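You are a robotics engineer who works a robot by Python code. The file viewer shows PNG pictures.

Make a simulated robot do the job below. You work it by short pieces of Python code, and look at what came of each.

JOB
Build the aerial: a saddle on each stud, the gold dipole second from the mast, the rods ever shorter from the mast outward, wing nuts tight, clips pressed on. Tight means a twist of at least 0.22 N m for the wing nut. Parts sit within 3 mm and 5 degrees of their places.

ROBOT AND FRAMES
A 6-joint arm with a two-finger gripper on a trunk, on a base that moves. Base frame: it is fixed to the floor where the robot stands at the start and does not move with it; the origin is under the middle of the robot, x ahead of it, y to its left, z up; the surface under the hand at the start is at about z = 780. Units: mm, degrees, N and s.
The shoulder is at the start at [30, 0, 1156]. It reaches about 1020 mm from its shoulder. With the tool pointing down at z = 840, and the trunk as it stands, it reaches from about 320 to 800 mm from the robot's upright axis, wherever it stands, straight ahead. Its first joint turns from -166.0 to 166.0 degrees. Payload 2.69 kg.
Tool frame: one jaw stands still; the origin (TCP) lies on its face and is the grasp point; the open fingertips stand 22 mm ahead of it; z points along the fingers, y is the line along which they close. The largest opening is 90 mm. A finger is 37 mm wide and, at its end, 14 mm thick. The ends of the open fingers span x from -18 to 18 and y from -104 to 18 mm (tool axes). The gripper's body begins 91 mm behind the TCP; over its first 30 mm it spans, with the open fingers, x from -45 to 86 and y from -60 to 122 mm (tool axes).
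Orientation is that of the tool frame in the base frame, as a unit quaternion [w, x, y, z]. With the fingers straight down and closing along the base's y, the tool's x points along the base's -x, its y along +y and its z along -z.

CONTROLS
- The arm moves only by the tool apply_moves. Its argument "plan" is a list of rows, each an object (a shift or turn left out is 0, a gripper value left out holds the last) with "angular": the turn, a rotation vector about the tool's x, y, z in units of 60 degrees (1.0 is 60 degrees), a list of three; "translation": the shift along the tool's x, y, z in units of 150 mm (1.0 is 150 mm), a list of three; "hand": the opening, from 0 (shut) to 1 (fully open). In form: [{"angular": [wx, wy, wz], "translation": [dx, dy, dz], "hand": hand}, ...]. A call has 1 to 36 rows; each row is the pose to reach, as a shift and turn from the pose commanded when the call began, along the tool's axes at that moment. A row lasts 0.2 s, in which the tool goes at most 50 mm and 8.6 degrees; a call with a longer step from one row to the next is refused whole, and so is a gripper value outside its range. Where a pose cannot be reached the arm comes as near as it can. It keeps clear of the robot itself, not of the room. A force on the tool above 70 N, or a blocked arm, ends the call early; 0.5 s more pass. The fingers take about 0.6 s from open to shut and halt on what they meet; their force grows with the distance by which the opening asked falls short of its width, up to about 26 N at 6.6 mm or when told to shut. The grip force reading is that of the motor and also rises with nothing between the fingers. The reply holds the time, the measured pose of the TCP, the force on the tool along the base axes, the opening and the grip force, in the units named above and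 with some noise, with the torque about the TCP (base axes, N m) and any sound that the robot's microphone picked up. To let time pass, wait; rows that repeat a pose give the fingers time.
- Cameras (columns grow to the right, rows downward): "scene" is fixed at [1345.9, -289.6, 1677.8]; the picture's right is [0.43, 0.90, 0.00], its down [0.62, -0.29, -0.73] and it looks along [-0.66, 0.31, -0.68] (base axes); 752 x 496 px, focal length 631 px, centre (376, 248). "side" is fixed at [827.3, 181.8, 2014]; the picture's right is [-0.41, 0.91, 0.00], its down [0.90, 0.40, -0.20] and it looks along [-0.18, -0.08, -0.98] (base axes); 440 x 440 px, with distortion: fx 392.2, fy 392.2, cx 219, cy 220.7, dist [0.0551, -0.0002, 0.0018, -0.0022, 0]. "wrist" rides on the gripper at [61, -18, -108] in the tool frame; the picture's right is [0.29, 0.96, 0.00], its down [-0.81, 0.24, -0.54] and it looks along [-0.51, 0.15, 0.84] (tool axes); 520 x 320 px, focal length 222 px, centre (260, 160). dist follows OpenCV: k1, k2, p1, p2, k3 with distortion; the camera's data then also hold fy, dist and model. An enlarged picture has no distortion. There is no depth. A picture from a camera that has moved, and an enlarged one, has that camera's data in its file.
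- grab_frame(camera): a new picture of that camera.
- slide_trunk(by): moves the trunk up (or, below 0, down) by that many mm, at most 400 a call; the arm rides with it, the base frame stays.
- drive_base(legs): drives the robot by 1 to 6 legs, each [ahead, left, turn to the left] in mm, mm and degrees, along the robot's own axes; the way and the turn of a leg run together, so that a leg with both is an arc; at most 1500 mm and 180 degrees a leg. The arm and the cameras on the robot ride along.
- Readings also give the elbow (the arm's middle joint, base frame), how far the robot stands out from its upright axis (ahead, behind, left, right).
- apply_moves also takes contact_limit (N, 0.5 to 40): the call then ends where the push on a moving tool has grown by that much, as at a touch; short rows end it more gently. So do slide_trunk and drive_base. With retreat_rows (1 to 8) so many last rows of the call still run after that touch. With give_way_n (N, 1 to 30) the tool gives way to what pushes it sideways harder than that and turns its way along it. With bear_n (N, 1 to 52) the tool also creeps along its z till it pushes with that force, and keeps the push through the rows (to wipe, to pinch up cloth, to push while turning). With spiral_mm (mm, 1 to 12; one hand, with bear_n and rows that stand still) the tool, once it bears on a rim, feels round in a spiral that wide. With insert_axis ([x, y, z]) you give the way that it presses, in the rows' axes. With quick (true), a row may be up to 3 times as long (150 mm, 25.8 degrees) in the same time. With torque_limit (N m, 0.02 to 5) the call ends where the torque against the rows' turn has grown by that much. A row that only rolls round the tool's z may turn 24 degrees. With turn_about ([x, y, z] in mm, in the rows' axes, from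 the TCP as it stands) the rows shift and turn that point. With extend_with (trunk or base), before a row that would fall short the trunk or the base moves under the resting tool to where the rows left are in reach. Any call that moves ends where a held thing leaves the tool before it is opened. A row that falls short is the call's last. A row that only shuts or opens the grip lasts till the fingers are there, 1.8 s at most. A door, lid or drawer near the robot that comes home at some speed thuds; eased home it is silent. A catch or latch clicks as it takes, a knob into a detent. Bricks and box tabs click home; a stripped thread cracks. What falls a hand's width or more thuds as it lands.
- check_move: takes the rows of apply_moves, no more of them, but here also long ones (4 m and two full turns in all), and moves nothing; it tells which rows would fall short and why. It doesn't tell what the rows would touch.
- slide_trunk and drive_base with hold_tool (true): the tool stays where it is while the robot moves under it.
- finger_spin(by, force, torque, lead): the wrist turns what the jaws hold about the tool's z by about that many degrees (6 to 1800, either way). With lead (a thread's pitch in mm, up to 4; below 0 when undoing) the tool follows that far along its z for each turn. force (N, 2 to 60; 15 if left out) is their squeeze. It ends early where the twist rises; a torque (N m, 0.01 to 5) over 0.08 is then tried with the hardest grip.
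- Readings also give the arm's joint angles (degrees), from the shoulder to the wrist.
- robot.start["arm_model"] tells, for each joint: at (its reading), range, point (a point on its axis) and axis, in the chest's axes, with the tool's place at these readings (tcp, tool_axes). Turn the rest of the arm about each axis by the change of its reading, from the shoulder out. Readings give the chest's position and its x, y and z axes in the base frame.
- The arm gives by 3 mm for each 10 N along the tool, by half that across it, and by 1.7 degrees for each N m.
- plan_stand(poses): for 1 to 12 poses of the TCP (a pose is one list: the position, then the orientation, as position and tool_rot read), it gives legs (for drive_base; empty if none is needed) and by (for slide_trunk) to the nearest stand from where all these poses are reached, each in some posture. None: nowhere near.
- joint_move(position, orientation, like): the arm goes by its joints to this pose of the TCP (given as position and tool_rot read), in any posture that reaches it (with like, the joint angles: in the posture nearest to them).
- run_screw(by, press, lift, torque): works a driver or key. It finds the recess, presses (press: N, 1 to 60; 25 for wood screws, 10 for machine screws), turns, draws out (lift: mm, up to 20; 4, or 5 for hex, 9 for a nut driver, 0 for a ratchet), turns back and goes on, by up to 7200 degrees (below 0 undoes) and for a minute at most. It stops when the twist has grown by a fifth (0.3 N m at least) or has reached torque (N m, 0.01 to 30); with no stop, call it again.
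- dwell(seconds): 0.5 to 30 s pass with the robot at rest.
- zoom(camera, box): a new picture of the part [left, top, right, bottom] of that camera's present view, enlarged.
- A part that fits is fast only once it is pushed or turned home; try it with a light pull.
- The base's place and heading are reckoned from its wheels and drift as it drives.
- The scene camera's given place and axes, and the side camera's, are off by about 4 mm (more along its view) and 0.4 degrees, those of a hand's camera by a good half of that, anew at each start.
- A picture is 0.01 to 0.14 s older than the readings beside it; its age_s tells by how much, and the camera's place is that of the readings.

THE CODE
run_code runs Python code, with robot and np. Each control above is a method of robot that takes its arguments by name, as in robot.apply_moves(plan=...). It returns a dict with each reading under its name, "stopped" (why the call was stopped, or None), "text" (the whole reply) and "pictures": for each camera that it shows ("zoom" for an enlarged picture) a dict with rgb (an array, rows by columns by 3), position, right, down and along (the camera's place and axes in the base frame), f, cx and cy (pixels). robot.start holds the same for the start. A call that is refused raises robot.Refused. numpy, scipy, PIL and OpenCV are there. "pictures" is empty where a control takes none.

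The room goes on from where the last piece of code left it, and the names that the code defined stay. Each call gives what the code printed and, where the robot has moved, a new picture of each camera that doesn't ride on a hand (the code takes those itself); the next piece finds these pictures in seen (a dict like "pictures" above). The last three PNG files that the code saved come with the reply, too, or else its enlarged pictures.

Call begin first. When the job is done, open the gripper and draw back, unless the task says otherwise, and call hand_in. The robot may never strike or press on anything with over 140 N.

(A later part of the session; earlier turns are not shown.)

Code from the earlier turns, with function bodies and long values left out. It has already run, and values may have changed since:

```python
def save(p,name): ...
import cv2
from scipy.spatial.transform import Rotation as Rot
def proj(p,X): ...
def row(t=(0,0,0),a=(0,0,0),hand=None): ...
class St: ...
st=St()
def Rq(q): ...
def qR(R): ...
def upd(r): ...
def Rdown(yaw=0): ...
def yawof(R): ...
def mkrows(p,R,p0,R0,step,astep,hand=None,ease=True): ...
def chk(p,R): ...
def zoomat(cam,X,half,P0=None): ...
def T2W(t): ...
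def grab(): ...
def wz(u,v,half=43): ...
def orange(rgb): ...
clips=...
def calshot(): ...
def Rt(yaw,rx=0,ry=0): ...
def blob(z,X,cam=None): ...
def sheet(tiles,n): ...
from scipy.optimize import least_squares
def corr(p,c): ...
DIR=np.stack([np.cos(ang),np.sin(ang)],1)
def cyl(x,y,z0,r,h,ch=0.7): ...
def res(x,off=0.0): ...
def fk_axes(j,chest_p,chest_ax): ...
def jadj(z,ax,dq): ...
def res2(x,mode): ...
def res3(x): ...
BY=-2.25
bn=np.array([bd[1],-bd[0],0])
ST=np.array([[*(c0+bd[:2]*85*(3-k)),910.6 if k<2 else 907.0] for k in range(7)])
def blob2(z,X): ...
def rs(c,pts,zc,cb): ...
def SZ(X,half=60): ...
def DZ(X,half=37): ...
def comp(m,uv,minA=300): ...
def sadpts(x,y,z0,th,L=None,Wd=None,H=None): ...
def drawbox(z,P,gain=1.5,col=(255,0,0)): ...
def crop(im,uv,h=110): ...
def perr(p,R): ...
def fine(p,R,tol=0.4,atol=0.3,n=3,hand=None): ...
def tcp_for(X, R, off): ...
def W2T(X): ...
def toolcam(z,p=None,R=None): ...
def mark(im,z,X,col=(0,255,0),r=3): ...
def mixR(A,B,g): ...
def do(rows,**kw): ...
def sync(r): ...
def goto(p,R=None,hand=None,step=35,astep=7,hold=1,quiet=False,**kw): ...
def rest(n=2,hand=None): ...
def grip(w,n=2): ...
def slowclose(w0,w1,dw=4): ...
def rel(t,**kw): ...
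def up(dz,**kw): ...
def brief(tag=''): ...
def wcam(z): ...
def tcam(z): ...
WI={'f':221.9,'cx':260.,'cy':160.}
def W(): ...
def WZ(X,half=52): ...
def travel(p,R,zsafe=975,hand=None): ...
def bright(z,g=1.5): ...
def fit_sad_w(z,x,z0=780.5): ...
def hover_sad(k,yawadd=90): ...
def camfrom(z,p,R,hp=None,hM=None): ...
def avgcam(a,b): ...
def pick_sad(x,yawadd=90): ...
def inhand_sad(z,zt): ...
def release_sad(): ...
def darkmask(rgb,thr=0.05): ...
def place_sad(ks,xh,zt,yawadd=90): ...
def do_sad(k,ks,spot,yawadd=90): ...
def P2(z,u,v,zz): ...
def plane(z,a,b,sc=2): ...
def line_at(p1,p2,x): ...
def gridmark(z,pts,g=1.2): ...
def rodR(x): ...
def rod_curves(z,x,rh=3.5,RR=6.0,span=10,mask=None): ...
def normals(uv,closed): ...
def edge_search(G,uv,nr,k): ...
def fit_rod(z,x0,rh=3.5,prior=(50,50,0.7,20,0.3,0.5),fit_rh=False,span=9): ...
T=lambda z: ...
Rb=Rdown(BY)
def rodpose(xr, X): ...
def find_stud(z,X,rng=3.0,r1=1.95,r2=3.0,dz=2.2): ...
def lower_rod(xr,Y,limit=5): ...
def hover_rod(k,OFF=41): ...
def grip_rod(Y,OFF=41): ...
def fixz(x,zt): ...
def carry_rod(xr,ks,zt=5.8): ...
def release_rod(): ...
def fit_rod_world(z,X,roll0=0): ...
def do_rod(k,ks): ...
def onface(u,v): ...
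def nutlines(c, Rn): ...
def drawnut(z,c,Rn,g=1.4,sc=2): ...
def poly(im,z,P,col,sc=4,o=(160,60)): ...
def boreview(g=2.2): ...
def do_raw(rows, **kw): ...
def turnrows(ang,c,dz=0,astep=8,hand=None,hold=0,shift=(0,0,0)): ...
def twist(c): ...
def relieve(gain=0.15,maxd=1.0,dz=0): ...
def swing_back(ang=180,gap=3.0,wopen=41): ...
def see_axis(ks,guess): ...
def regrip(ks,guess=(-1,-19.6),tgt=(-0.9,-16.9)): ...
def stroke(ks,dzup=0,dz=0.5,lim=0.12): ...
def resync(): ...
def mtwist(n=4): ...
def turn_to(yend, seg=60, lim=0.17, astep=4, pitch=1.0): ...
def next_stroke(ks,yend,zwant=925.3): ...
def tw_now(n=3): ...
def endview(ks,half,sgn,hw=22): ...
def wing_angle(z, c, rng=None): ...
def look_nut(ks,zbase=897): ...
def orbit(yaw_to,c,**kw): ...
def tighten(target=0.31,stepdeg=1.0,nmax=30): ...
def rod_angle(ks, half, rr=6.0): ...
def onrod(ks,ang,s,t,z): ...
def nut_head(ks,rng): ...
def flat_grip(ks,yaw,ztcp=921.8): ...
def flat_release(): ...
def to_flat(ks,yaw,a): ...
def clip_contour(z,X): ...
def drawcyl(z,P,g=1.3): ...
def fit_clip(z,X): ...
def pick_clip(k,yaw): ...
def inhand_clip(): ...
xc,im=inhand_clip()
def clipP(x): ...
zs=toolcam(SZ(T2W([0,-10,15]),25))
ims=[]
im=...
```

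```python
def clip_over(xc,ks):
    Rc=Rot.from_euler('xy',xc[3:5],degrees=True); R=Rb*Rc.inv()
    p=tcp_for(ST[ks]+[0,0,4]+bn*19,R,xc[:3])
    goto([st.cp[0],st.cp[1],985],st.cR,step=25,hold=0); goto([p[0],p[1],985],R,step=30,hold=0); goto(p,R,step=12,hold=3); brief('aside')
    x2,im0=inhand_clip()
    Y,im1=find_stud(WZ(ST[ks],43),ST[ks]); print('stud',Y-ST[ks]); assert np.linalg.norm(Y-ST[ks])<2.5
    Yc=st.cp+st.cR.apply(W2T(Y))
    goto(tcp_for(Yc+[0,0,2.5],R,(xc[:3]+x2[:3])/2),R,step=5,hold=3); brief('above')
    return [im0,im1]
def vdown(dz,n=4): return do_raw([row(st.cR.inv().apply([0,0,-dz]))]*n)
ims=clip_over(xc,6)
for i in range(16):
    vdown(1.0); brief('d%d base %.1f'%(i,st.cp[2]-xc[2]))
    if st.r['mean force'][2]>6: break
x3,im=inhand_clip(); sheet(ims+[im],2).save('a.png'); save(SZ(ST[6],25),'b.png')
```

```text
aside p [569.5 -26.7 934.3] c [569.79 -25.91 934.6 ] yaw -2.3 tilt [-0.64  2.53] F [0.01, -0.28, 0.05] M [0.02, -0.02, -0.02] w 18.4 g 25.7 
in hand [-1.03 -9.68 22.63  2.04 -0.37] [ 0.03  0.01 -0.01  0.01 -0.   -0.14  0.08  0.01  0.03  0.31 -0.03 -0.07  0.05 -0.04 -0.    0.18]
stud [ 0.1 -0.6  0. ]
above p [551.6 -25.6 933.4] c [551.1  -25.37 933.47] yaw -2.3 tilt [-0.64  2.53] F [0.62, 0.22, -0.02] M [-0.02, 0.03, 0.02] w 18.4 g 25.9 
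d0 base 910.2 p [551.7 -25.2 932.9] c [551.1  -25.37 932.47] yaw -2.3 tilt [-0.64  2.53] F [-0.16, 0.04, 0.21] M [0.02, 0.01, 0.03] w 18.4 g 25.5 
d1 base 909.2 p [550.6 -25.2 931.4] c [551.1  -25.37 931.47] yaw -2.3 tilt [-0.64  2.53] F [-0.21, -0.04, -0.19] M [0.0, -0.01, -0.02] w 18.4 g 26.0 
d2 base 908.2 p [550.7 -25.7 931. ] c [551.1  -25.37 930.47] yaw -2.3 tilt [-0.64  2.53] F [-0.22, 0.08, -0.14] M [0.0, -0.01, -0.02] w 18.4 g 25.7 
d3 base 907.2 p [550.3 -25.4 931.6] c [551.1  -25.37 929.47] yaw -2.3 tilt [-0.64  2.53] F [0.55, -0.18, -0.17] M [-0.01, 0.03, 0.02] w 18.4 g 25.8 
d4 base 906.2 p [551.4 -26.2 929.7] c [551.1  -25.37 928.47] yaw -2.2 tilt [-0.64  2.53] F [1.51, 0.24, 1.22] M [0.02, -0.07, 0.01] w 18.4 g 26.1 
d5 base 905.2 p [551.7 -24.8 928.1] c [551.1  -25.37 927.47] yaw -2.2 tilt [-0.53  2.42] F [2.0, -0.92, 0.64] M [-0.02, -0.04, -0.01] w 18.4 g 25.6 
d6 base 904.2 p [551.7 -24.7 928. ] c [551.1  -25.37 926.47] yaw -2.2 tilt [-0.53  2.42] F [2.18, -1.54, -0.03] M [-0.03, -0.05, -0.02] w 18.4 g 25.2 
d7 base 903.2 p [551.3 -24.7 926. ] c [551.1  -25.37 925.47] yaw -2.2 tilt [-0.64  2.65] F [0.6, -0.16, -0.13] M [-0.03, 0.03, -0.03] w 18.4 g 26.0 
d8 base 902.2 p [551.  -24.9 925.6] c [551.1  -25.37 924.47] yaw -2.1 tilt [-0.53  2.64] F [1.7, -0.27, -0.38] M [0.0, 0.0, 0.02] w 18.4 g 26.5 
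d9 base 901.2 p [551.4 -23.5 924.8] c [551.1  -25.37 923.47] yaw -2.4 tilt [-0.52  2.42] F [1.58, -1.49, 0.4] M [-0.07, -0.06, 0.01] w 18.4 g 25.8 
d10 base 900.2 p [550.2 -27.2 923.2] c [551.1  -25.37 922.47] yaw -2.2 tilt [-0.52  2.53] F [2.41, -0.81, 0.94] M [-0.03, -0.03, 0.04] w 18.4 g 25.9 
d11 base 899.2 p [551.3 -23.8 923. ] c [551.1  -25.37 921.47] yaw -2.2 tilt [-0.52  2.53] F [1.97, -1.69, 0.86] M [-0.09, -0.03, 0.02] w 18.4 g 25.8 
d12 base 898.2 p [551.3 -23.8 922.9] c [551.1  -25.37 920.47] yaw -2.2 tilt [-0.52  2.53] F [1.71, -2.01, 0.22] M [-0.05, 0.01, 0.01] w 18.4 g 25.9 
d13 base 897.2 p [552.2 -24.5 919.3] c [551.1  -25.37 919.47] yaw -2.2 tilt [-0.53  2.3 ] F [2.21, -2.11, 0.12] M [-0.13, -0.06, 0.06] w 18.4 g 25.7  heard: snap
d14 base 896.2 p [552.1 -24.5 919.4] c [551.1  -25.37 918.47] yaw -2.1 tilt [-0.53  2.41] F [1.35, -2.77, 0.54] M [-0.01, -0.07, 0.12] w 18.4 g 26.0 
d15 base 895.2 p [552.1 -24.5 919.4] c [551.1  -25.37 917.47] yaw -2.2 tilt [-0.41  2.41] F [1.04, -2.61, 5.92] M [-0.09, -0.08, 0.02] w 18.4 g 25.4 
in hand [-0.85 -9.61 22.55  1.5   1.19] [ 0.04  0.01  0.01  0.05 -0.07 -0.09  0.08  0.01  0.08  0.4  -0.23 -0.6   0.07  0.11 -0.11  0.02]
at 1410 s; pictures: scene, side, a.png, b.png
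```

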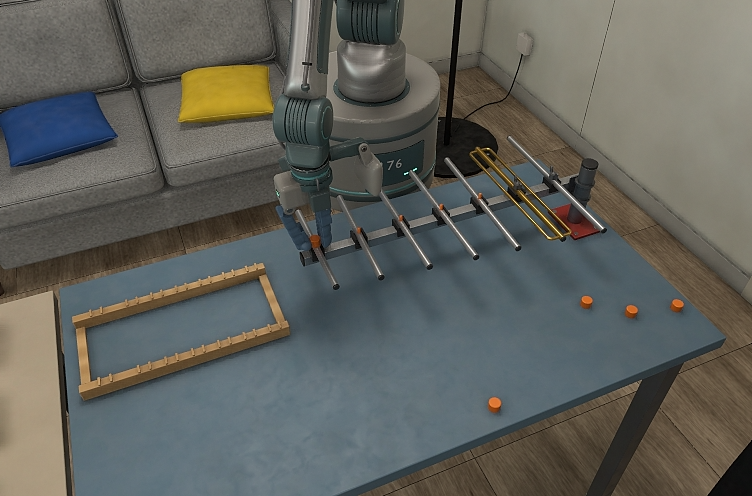

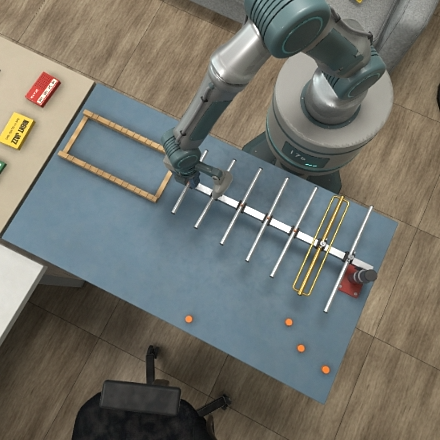

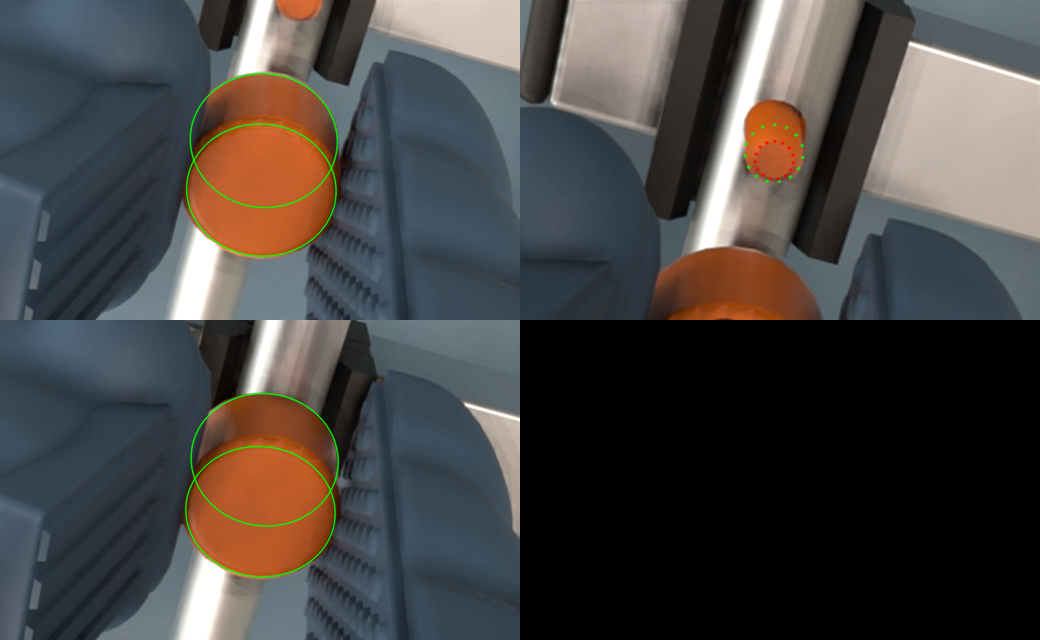

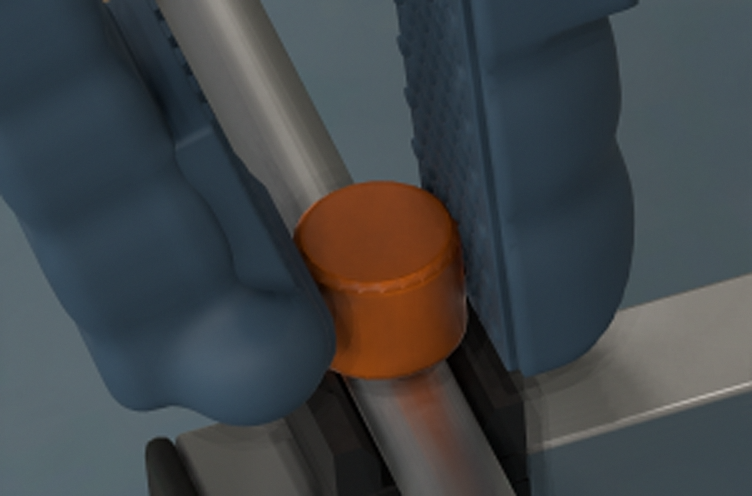

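```python
def finish_clip():
    for i in range(4):
        if st.r['mean force'][2]>9: break
        vdown(0.8); brief('press')
    n=0
    for i in range(9):
        vdown(-0.8); n+=1
        if st.r['mean force'][2]<-3: break
    brief('pull x%d'%n); held=st.r['mean force'][2]<-3
    for i in range(6):
        vdown(0.8)
        if st.r['mean force'][2]>2: break
    brief('back'); vdown(-0.6,2)
    return held
def release_clip():
    do_raw([row(hand=w/90) for w in (20,25,32,32)]); do_raw([row([0,s*3,0]) for s in (0.5,1,1)]); up(45,step=8,hold=0)
held=finish_clip(); print(held)
if held: release_clip(); goto([620,60,985],Rb,hold=1)
save(SZ(ST[6]-[0,0,10],25),'b.png')
```

```text
press p [552.1 -24.5 919.4] c [551.1  -25.37 916.67] yaw -2.3 tilt [-0.41  2.3 ] F [0.7, -2.05, 5.99] M [-0.08, -0.05, 0.0] w 18.4 g 25.7 
press p [552.  -24.5 919.3] c [551.1  -25.37 915.87] yaw -2.3 tilt [-0.41  2.3 ] F [0.17, -2.21, 8.26] M [-0.15, -0.06, -0.07] w 18.4 g 25.7 
press p [552.  -24.5 919.3] c [551.1  -25.37 915.07] yaw -2.3 tilt [-0.53  2.3 ] F [0.12, -1.44, 11.13] M [-0.14, -0.07, -0.02] w 18.4 g 25.7 
pull x7 p [551.7 -24.5 919.4] c [551.1  -25.37 920.67] yaw -2.3 tilt [-0.52  2.53] F [-1.25, -2.92, -4.36] M [0.0, -0.04, -0.04] w 18.4 g 26.2 
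back p [550.6 -25.7 919.1] c [551.1  -25.37 918.27] yaw -2.4 tilt [-0.52  2.42] F [-2.12, -2.18, 3.85] M [-0.06, -0.03, 0.03] w 18.4 g 26.0 
True
at 1428 s; pictures: scene, side, b.png
```

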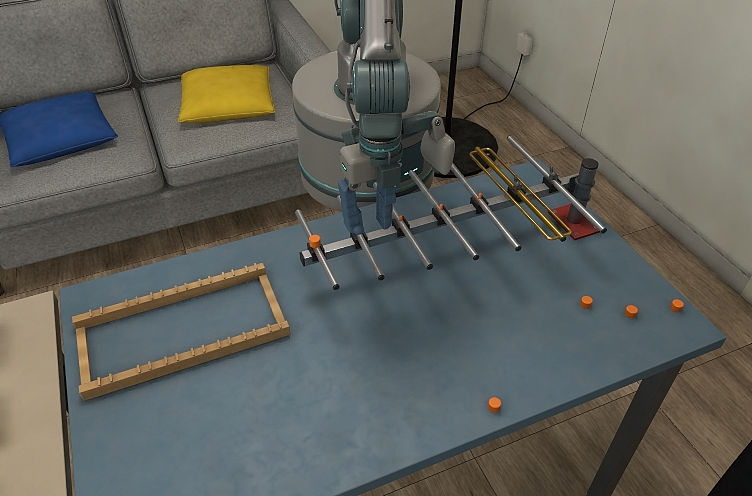

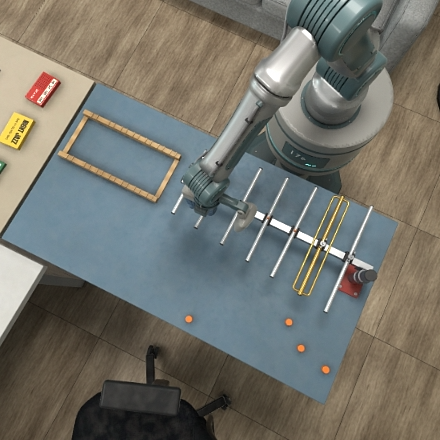

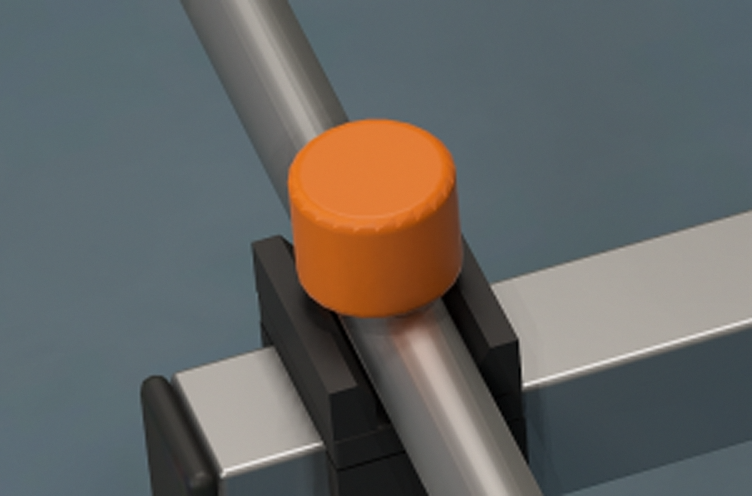

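```python
HALF={0:167.5,1:156,2:148,3:138,4:126.5,5:117.5,6:108}
goto([600,-300,1000],Rdown(-20),hold=2)
res_={k:rod_angle(k,HALF[k]) for k in range(7)}
for k in res_: print(k,res_[k][0])
sheet([im for k in res_ for im in res_[k][1]],7).save('a.png')
save(DZ(ST[4]-[0,0,20],60),'b.png')
```

```text
0 [np.float64(-0.26), None]
1 [np.float64(0.36), None]
2 [np.float64(-1.64), None]
3 [np.float64(-0.24), np.float64(-1.64)]
4 [np.float64(-1.02), np.float64(-2.29)]
5 [np.float64(-2.79), np.float64(-2.44)]
6 [np.float64(0.18), np.float64(-0.5)]
at 1431 s; pictures: scene, side, a.png, b.png
```

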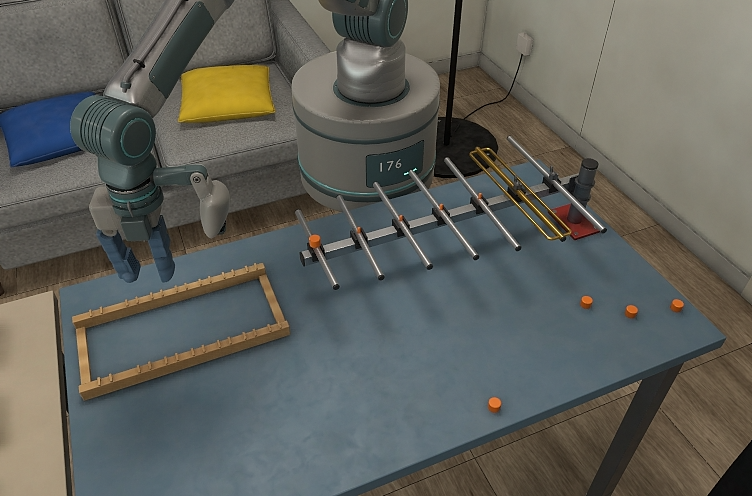

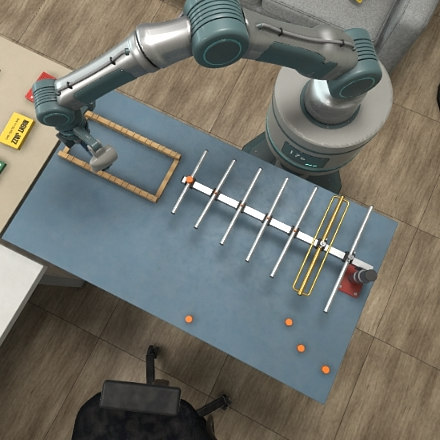

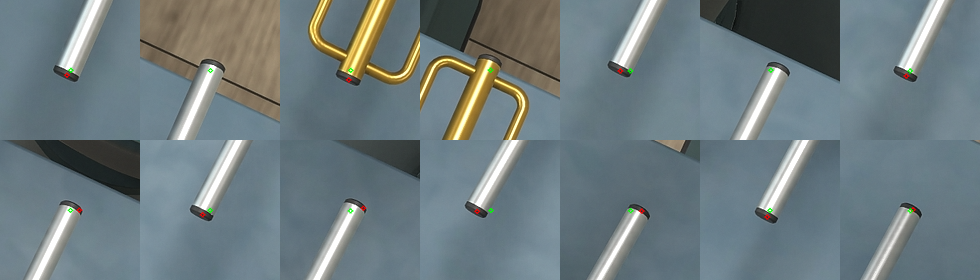

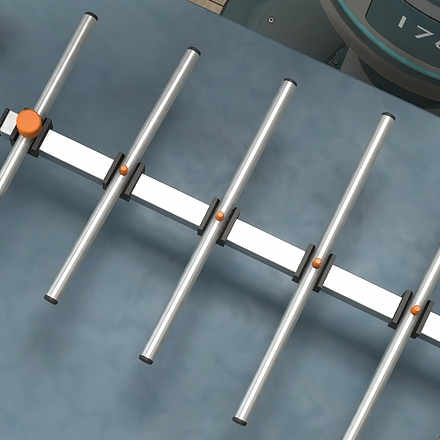

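```python
def nudge(ks,a0,s=-72):
    Rp=Rdown(BY+a0); p=onrod(ks,a0,s,6+3.5,906)
    t=chk(p,Rp)['text']; assert 'every row' in t,t
    travel(p+[0,0,35],Rp,hand=24/90,zsafe=975)
    r=goto(p,Rp,step=4,hold=2,contact_limit=3); assert not r['stopped']
    ang=a0
    for i in range(7):
        goto(onrod(ks,ang,s,6.4,906),Rdown(BY+ang),step=0.8,hold=3)
        an=rod_angle(ks,HALF[ks])[0][0]; print(ks,round(ang,2),st.r['mean force'],an)
        if an is None or an>-0.45 or np.linalg.norm(st.r['mean force'])>3: break
        ang+=min(0.9,-an*0.8)
    rel([0,3.5,0],step=2); up(40,step=8,hold=0)
nudge(5,-2.6); nudge(4,-1.2); nudge(2,-1.6)
goto([800,130,985],Rb,hold=1); print([rod_angle(k,HALF[k])[0][0] for k in range(7)])
```

```text
5 -2.6 [-0.42, -0.09, -0.14] -2.78
5 -1.7 [0.16, -0.08, -0.28] -2.45
5 -0.8 [0.03, 0.11, -0.41] -1.67
5 0.1 [0.1, -0.23, 0.11] -0.59
5 0.57 [0.28, 0.03, 0.1] -0.4
4 -1.2 [0.4, -0.04, 0.03] -1.02
4 -0.38 [-0.38, -0.02, -0.11] -0.98
4 0.4 [0.14, -0.31, 0.22] -0.34
2 -1.6 [0.0, -0.13, 0.1] -1.63
2 -0.7 [-0.41, -0.08, -0.11] -0.8
2 -0.06 [0.13, -0.01, -0.23] -0.59
2 0.41 [0.14, 0.18, -0.07] -0.01
[np.float64(-0.26), np.float64(0.34), np.float64(-0.08), np.float64(-0.32), np.float64(10.88), np.float64(-0.39), np.float64(0.3)]
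at 1473 s; pictures: scene, side, 1631_zoom.png, 1632_zoom.png, 1633_zoom.png
```

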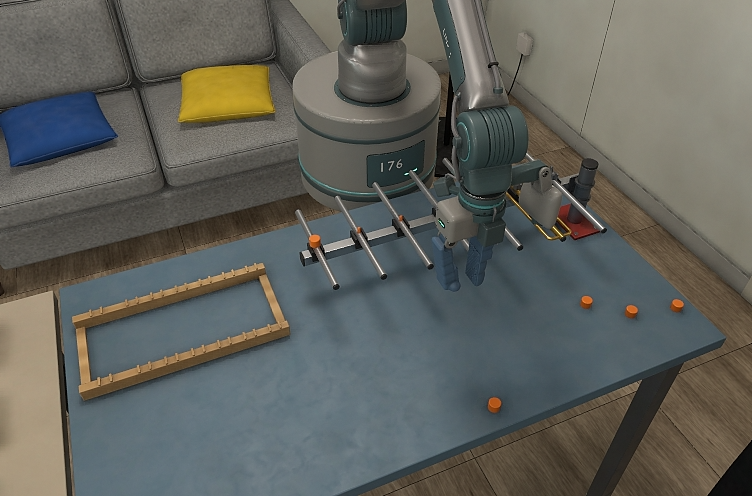

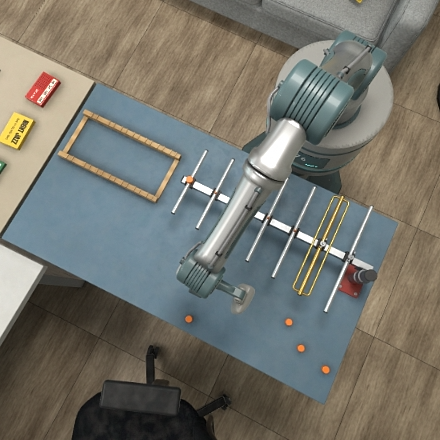

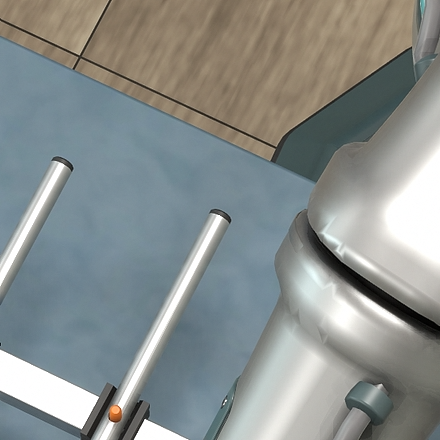

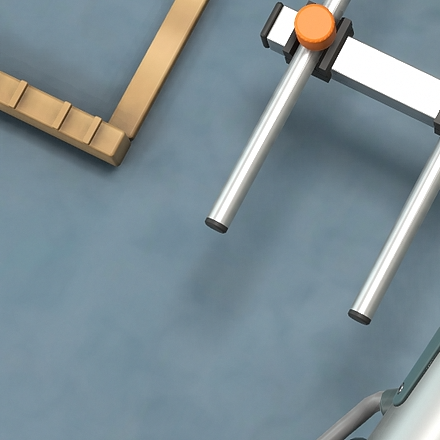

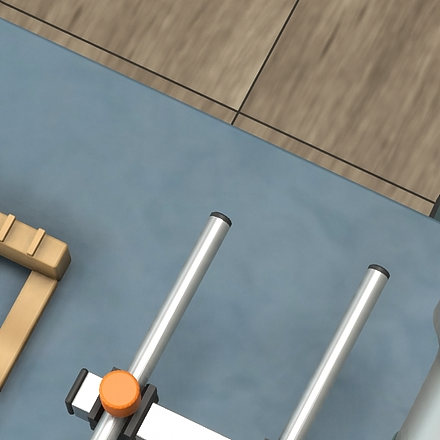

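```python
print(clips); print(ST); print(st.cp, st.cR)
r=robot.grab_frame(camera='scene')
from PIL import Image
Image.fromarray(r['pictures']['scene']['rgb']).save('scene_now.png')
r=robot.grab_frame(camera='side')
Image.fromarray(r['pictures']['side']['rgb']).resize((880,880)).save('side_now.png')
```

```text
{'A': array([810.04,  -3.19, 788.  ]), 'B': array([919.1 , 126.28, 788.  ]), 'C': array([804.64, 404.16, 788.  ]), 'D': array([858.77, 464.08, 788.  ]), 'E': array([883.74, 551.51, 788.  ])}
[[571.13 475.82 911.6 ]
 [567.79 390.88 911.6 ]
 [564.46 305.95 908.  ]
 [561.12 221.01 908.  ]
 [557.78 136.08 908.  ]
 [554.45  51.14 908.  ]
 [551.11 -33.79 908.  ]]
[799.94 130.2  985.31] Rotation.from_matrix(array([[-1.  ,  0.04, -0.  ],
                            [ 0.04,  1.  , -0.  ],
                            [-0.  , -0.  , -1.  ]]))
at 1473 s; pictures: scene_now.png, side_now.png
```

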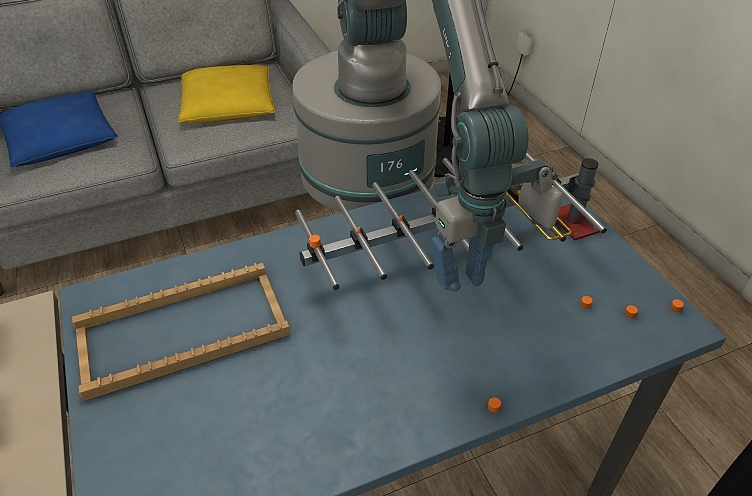

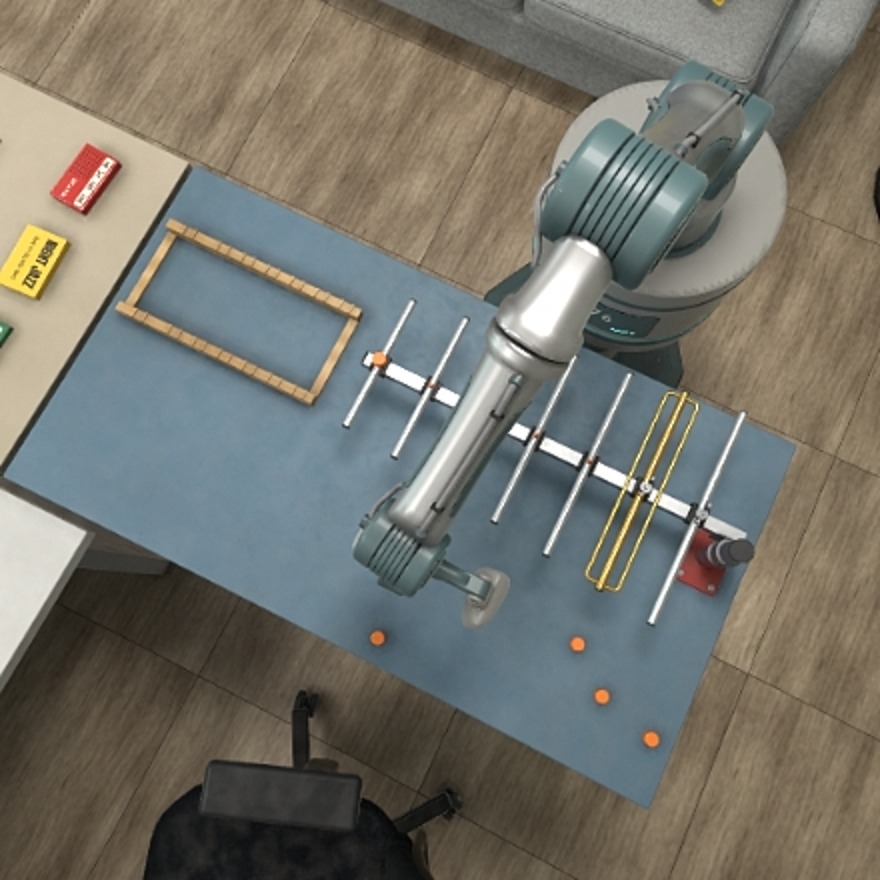

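```python
ims=pick_clip('B',0)
xc,im=inhand_clip()
try:
    sheet(ims+[im],'pickB.png')
except Exception as e:
    print(e)
```

```text
every row is in reach
hover p [918.1 142.  826.4] c [918.98 142.25 826.05] yaw 0.2 tilt [0.11 0.  ] F [-0.04, 0.28, -0.17] M [-0.01, -0.02, -0.01] w 36.3 g 0.0 
B [919.1  126.28 788.  ] [919.7  125.56] 0.07228589952244414
table p [920.9 139.2 802.5] c [919.73 137.58 802.52] yaw 0.2 tilt [0.11 0.  ] F [0.4, -0.1, 0.1] M [-0.01, 0.02, -0.03] w 36.3 g 0.0 STOP
 p [920.9 139.1 802.7] c [919.73 137.58 802.52] yaw 0.2 tilt [0.11 0.  ] F [0.14, -0.15, -0.17] M [0.03, -0.02, 0.02] w 36.3 g 0.0 
gripped p [920.3 137.2 801.3] c [919.73 136.38 802.52] yaw 0.2 tilt [0.11 0.  ] F [0.06, -0.26, 1.37] M [0.01, 0.06, -0.04] w 18.2 g 26.4 
lifted p [920.1 136.4 825.3] c [919.85 136.38 826.78] yaw 0.1 tilt [0.46 0.  ] F [-0.26, 0.19, -0.14] M [-0.04, -0.02, 0.0] w 18.2 g 26.6 
in hand [ 0.14 -9.7  22.61  2.03 -0.09] [ 0.06  0.04 -0.05  0.01 -0.01 -0.13  0.07  0.03  0.05  0.37  0.01 -0.04 -0.09  0.    0.01  0.33]
unsupported operand type(s) for %: 'int' and 'str'
at 1487 s; pictures: scene, side, 1640_zoom.png, 1647_zoom.png, 1649_zoom.png
```

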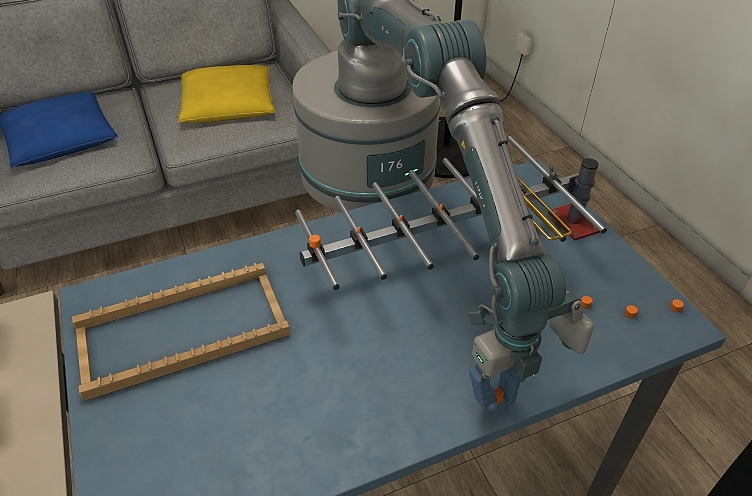

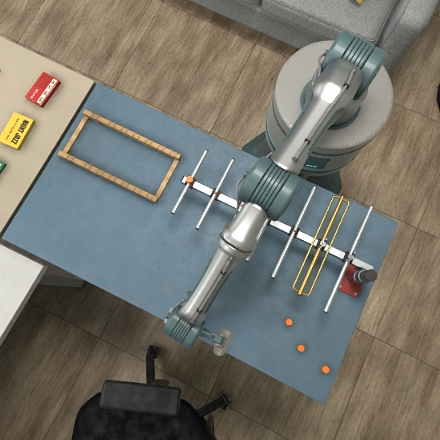

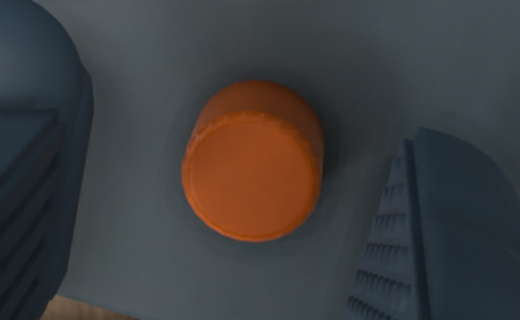

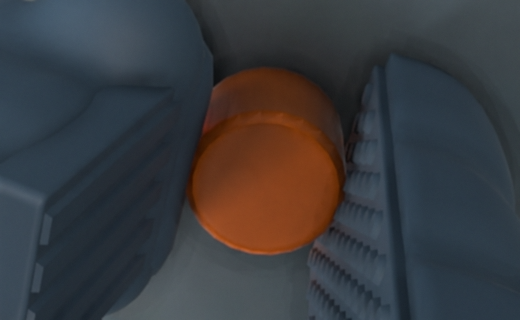

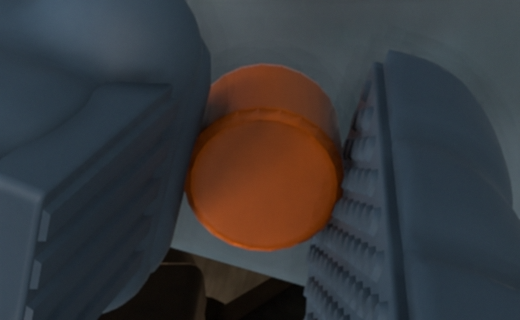

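```python
ims=clip_over(xc,5)
sheet(ims,2).save('over.png')
```

```text
aside p [573.9  59.2 934.6] c [573.95  59.26 934.88] yaw -2.3 tilt [-0.19  1.95] F [0.14, -0.02, -0.28] M [-0.02, 0.02, 0.02] w 18.2 g 26.3 
in hand [ 0.2  -9.73 22.27  2.55 -1.48] [-0.24  0.07 -0.03  0.06 -0.03 -0.18  0.06 -0.02 -0.01  0.36  0.01 -0.01 -0.08 -0.01  0.01  0.32]
stud [ 0.35 -1.    0.  ]
above p [554.9  58.8 935.4] c [555.33  59.03 933.65] yaw -2.2 tilt [-0.19  1.95] F [-0.08, 0.2, -0.31] M [-0.03, -0.01, 0.01] w 18.2 g 25.6
at 1496 s; pictures: scene, side, over.png
```

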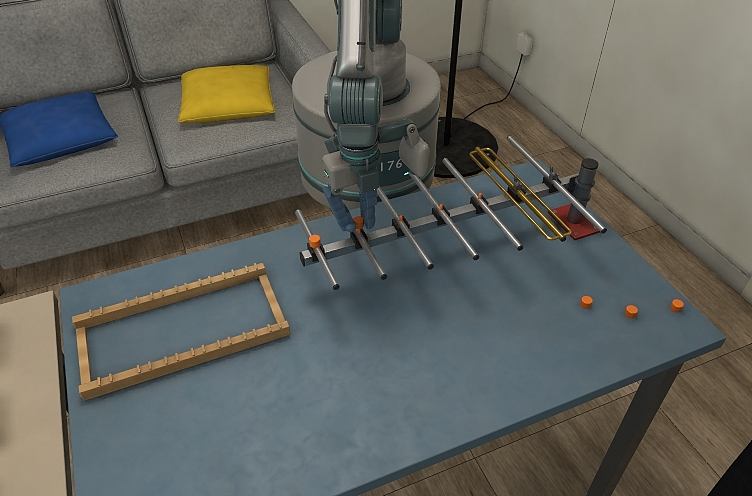

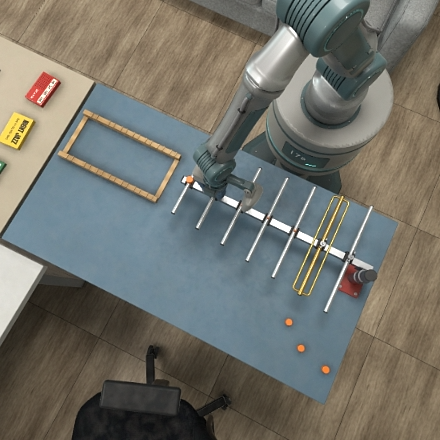

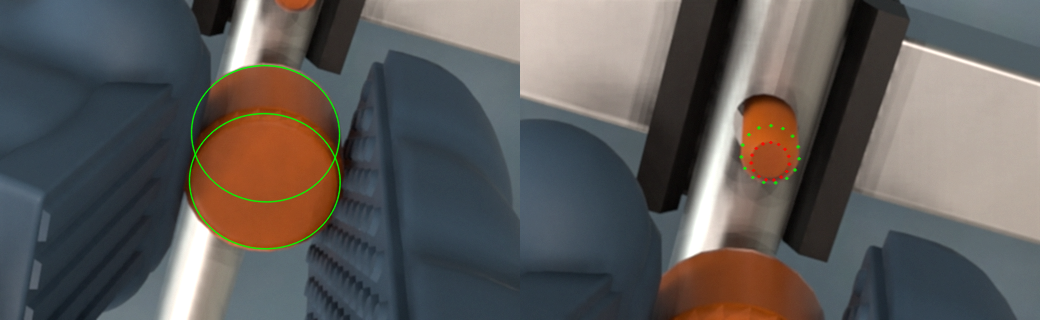

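```python
for i in range(17):
    vdown(1.0); brief(str(i))
    if st.r['mean force'][2]>6: break
print(st.r['text'])
```

```text
0 p [554.9  59.6 932.9] c [555.33  59.03 932.65] yaw -2.3 tilt [-0.19  1.95] F [0.22, -0.13, 0.12] M [-0.02, 0.0, 0.04] w 18.2 g 26.1 
1 p [556.6  59.8 931.9] c [555.33  59.03 931.65] yaw -2.3 tilt [-0.19  1.95] F [-0.1, -0.06, -0.19] M [0.01, -0.01, 0.05] w 18.2 g 25.8 
2 p [555.4  59.5 930.6] c [555.33  59.03 930.65] yaw -2.3 tilt [-0.19  1.95] F [0.03, -0.03, -0.28] M [0.01, 0.03, -0.02] w 18.2 g 25.9 
3 p [554.1  59.  930.9] c [555.33  59.03 929.65] yaw -2.3 tilt [-0.19  1.84] F [-0.29, 0.03, 0.38] M [0.03, -0.02, 0.03] w 18.2 g 26.1 
4 p [554.4  58.6 930.4] c [555.33  59.03 928.65] yaw -2.3 tilt [0.04 1.95] F [0.22, 0.02, 0.0] M [0.0, 0.01, 0.0] w 18.2 g 26.1 
5 p [556.2  60.5 929.2] c [555.33  59.03 927.65] yaw -2.2 tilt [0.04 1.95] F [0.83, 0.53, 1.69] M [0.01, -0.05, 0.0] w 18.2 g 25.8 
6 p [555.1  60.6 927. ] c [555.33  59.03 926.65] yaw -2.2 tilt [0.03 1.83] F [2.05, -0.24, 0.7] M [-0.03, -0.05, 0.03] w 18.2 g 25.7 
7 p [555.8  60.2 927.2] c [555.33  59.03 925.65] yaw -2.2 tilt [0.03 1.83] F [3.22, -0.45, 1.01] M [-0.01, -0.06, 0.03] w 18.2 g 25.9 
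8 p [555.8  58.7 926.2] c [555.33  59.03 924.65] yaw -2.2 tilt [-0.08  1.95] F [3.79, 0.26, 1.09] M [0.04, -0.1, 0.02] w 18.2 g 25.9 
9 p [556.   60.3 925.2] c [555.33  59.03 923.65] yaw -2.2 tilt [-0.08  1.95] F [3.43, -0.19, 1.16] M [-0.02, -0.08, 0.02] w 18.2 g 25.5 
10 p [555.9  59.1 924.1] c [555.33  59.03 922.65] yaw -2.2 tilt [-0.08  1.95] F [3.84, 0.17, 1.29] M [0.03, -0.1, 0.05] w 18.2 g 25.8 
11 p [555.8  59.1 923.8] c [555.33  59.03 921.65] yaw -2.2 tilt [-0.08  1.95] F [3.68, 0.22, 0.59] M [-0.01, -0.07, 0.02] w 18.2 g 26.3 
12 p [555.9  60.  922.2] c [555.33  59.03 920.65] yaw -2.2 tilt [-0.08  1.95] F [3.41, 0.14, 0.93] M [-0.02, -0.08, 0.06] w 18.2 g 26.0 
13 p [556.4  60.1 919.8] c [555.33  59.03 919.65] yaw -2.2 tilt [-0.08  1.95] F [3.08, 0.34, 0.97] M [0.0, -0.04, 0.07] w 18.2 g 25.7 
14 p [555.6  59.9 919. ] c [555.33  59.03 918.65] yaw -2.2 tilt [-0.08  1.95] F [4.3, 0.26, 1.54] M [0.05, -0.02, 0.02] w 18.2 g 26.1  heard: snap
15 p [555.6  59.9 919. ] c [555.33  59.03 917.65] yaw -2.1 tilt [-0.19  1.95] F [3.23, 0.03, 3.89] M [-0.01, -0.02, 0.13] w 18.2 g 26.0 
16 p [555.7  59.9 919. ] c [555.33  59.03 916.65] yaw -2.2 tilt [-0.08  1.83] F [2.94, 0.36, 3.78] M [-0.03, 0.03, 0.09] w 18.2 g 25.7 
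clock: 1510.8
position: [555.7, 59.9, 919.0]
tool_rot: [-0.001, 0.019, 1.0, 0.016]
force: [3.8, 1.3, 4.2]
mean force: [2.94, 0.36, 3.78]
moment: [-0.03, 0.03, 0.09]
width: 18.2
grasp_force: 25.7
joint angles: [28.3, 27.3, 0.0, 126.8, 3.6, 26.8, -29.2]
elbow: [380.3, 145.0, 1476.8]
joints allow a turn about the tool's z of: [200.0, -140.0]
trunk travel left (down, up): [-205.0, 335.0]
robot x, y, heading: [152.7, 248.6, 0.0]
stands out: [465.0, 270.0, 270.0, 270.0]
chest position: [155.7, 249.0, 1136.1]
chest axes: [[1.0, 0.0039, -0.0026], [-0.0039, 1.0, 0.0009], [0.0026, -0.0009, 1.0]]
at 1511 s; pictures: scene, side
```

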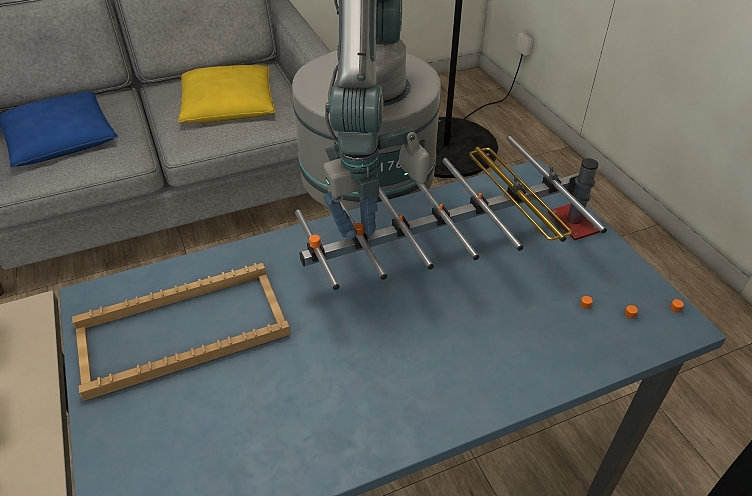

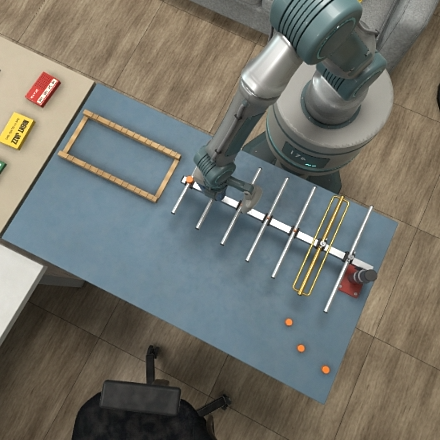

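```python
held=finish_clip(); print(held)
if held:
    release_clip()
    save(WZ(ST[5],60),'clip5.png')
```

```text
press p [555.6  59.9 919. ] c [555.33  59.03 915.85] yaw -2.2 tilt [0.03 1.83] F [4.86, 0.25, 6.48] M [-0.05, 0.04, 0.06] w 18.2 g 26.0 
press p [555.7  59.9 918.9] c [555.33  59.03 915.05] yaw -2.1 tilt [0.03 1.72] F [4.96, -0.07, 9.15] M [-0.11, 0.0, 0.09] w 18.2 g 26.1 
pull x6 p [555.7  59.9 919. ] c [555.33  59.03 919.85] yaw -2.3 tilt [0.04 2.06] F [4.38, -0.73, -4.49] M [0.03, -0.05, 0.05] w 18.2 g 26.0 
back p [555.5  59.9 919. ] c [555.33  59.03 917.45] yaw -2.3 tilt [0.04 1.95] F [3.51, 0.33, 4.15] M [-0.04, -0.08, 0.02] w 18.2 g 26.3 
True
at 1525 s; pictures: scene, side, clip5.png
```

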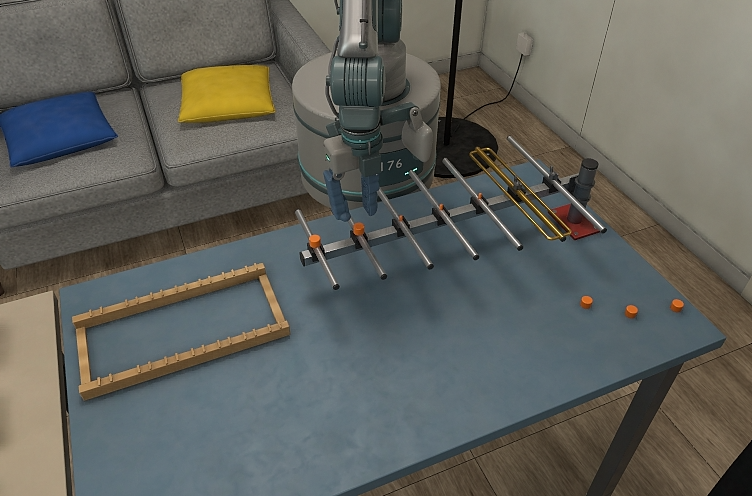

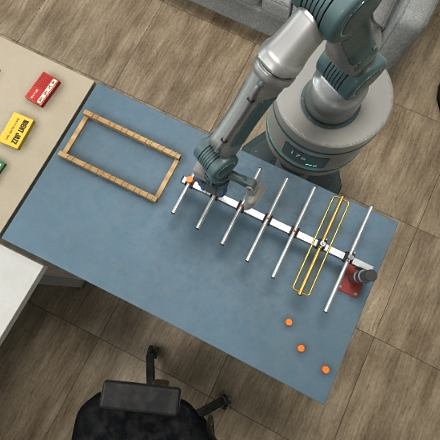

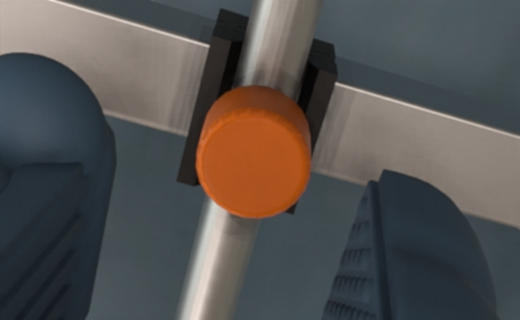

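```python
ims=pick_clip('C',-90)
xc,im=inhand_clip()
sheet(ims+[im],3).save('pick.png')
```

```text
every row is in reach
hover p [822.  404.8 826.4] c [820.8  404.24 826.05] yaw -89.9 tilt [ 0.16 -0.16] F [0.08, 0.36, -0.67] M [-0.03, 0.01, 0.0] w 36.3 g 0.1 
C [804.64 404.16 788.  ] [804.11 402.9 ] 0.11195391498231928
table p [815.7 402.6 802.3] c [816.08 402.96 802.3 ] yaw -89.9 tilt [0. 0.] F [-1.3, 0.5, 1.8] M [0.05, 0.01, 0.02] w 36.3 g 0.1 STOP
 p [815.7 402.6 802.3] c [816.08 402.96 802.3 ] yaw -89.9 tilt [0. 0.] F [-0.71, 0.61, 1.51] M [0.05, 0.02, 0.06] w 36.3 g 0.0 
gripped p [816.  402.4 802.4] c [814.88 402.96 802.7 ] yaw -89.8 tilt [-0.16 -0.16] F [-0.38, -0.06, 0.54] M [-0.02, -0.01, 0.0] w 18.4 g 26.0 
lifted p [815.3 404.  826.3] c [815.02 403.31 827.23] yaw -89.8 tilt [-0.24 -0.08] F [-0.19, -0.01, -0.29] M [0.03, 0.01, 0.04] w 18.4 g 26.3 
in hand [ 0.03 -9.5  22.65  0.35 -0.28] [ 0.01 -0.   -0.04  0.05  0.04 -0.14 -0.03  0.02  0.15  0.57  0.12 -0.02 -0.06 -0.11  0.08  0.11]
at 1542 s; pictures: scene, side, pick.png
```

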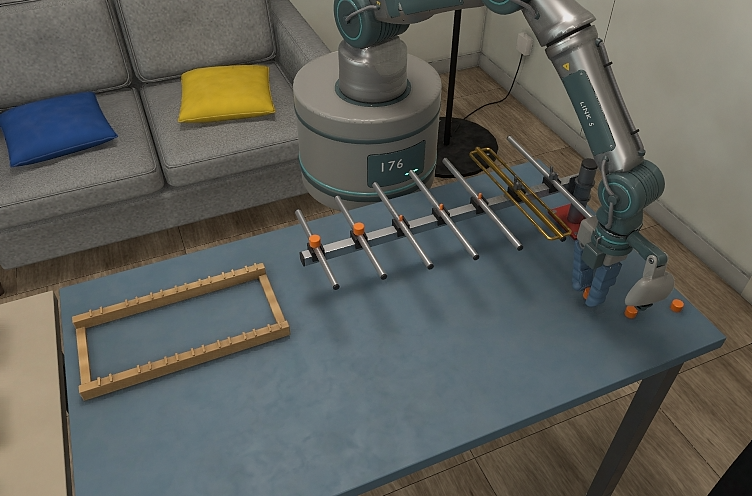

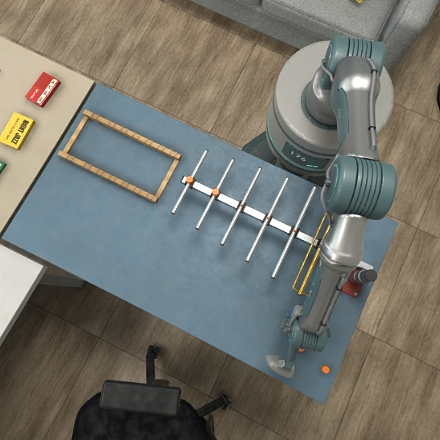

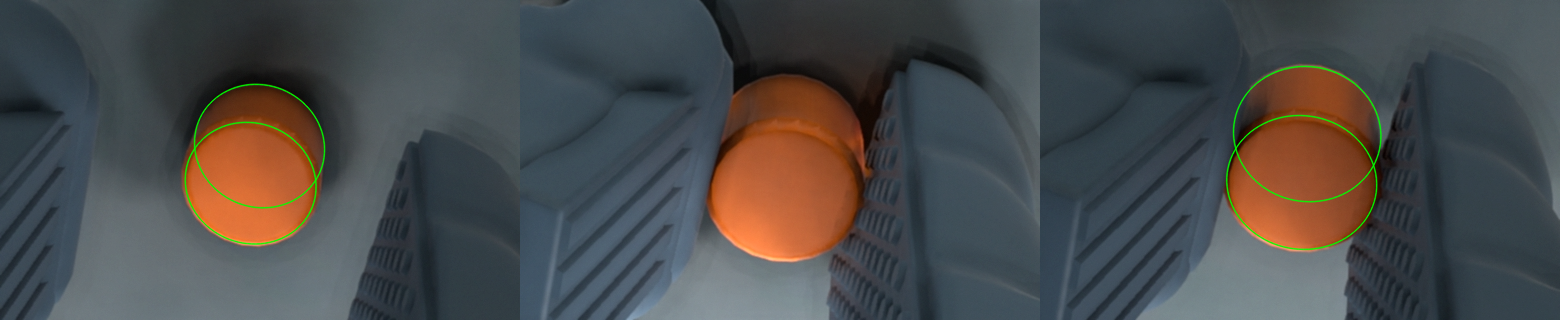

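```python
ims=clip_over(xc,4)
sheet(ims,2).save('over.png')
```

```text
aside p [576.4 143.8 933.7] c [577.13 144.53 934.54] yaw -2.5 tilt [-0.22  0.23] F [-0.22, 0.25, -0.24] M [-0.02, -0.01, -0.02] w 18.4 g 25.9 
in hand [ 0.04 -9.66 22.66  1.39 -0.31] [ 0.06  0.02 -0.04  0.01  0.01 -0.18  0.04  0.    0.11  0.34  0.04  0.02 -0.15 -0.3   0.14  0.35]
stud [-3.15 -2.9   0.  ]
Traceback (most recent call last):
  File "code120", line 1, in <module>
    ims=clip_over(xc,4)
  File "code110", line 6, in clip_over
    Y,im1=find_stud(WZ(ST[ks],43),ST[ks]); print('stud',Y-ST[ks]); assert np.linalg.norm(Y-ST[ks])<2.5
                                                                          ^^^^^^^^^^^^^^^^^^^^^^^^^^^^
AssertionError
at 1549 s; pictures: scene, side, 1712_zoom.png, 1713_zoom.png
```

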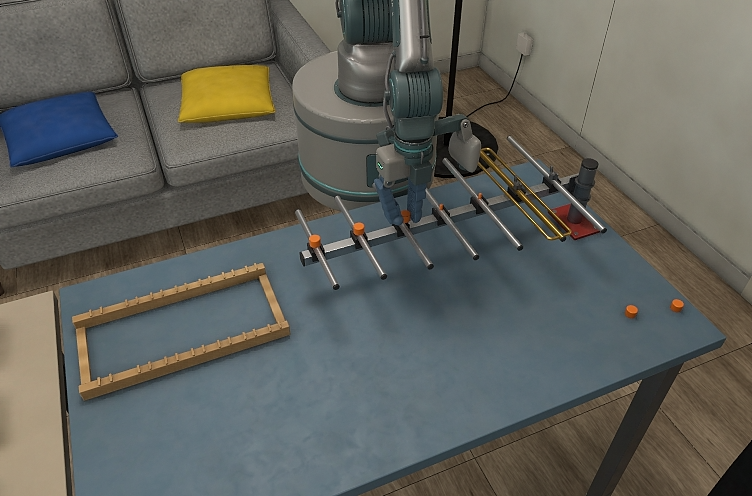

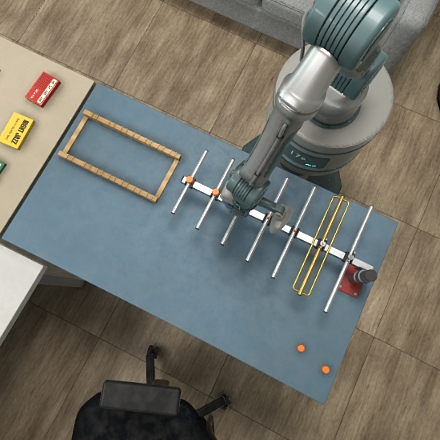

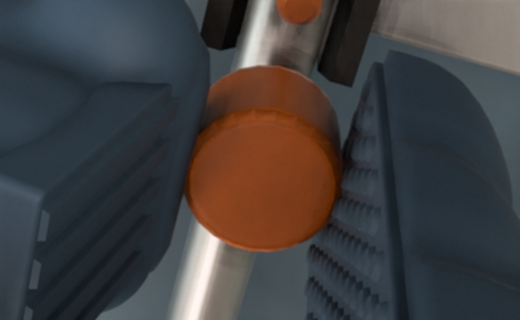

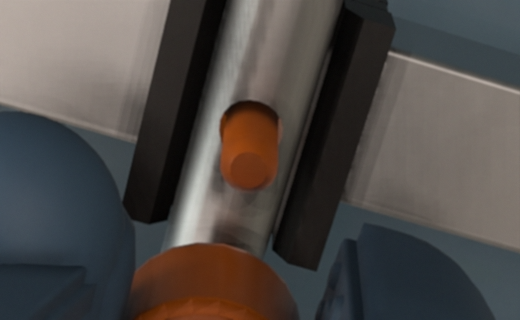

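```python
z=WZ(ST[4],43)
Y,im1=find_stud(z,ST[4]); print(Y-ST[4])
z2=WZ(ST[4],20)
sheet([im1,bright(z2,1.5)],2).save('fs.png')
```

```text
[-2.95 -2.95  0.  ]
at 1549 s; pictures: fs.png
```

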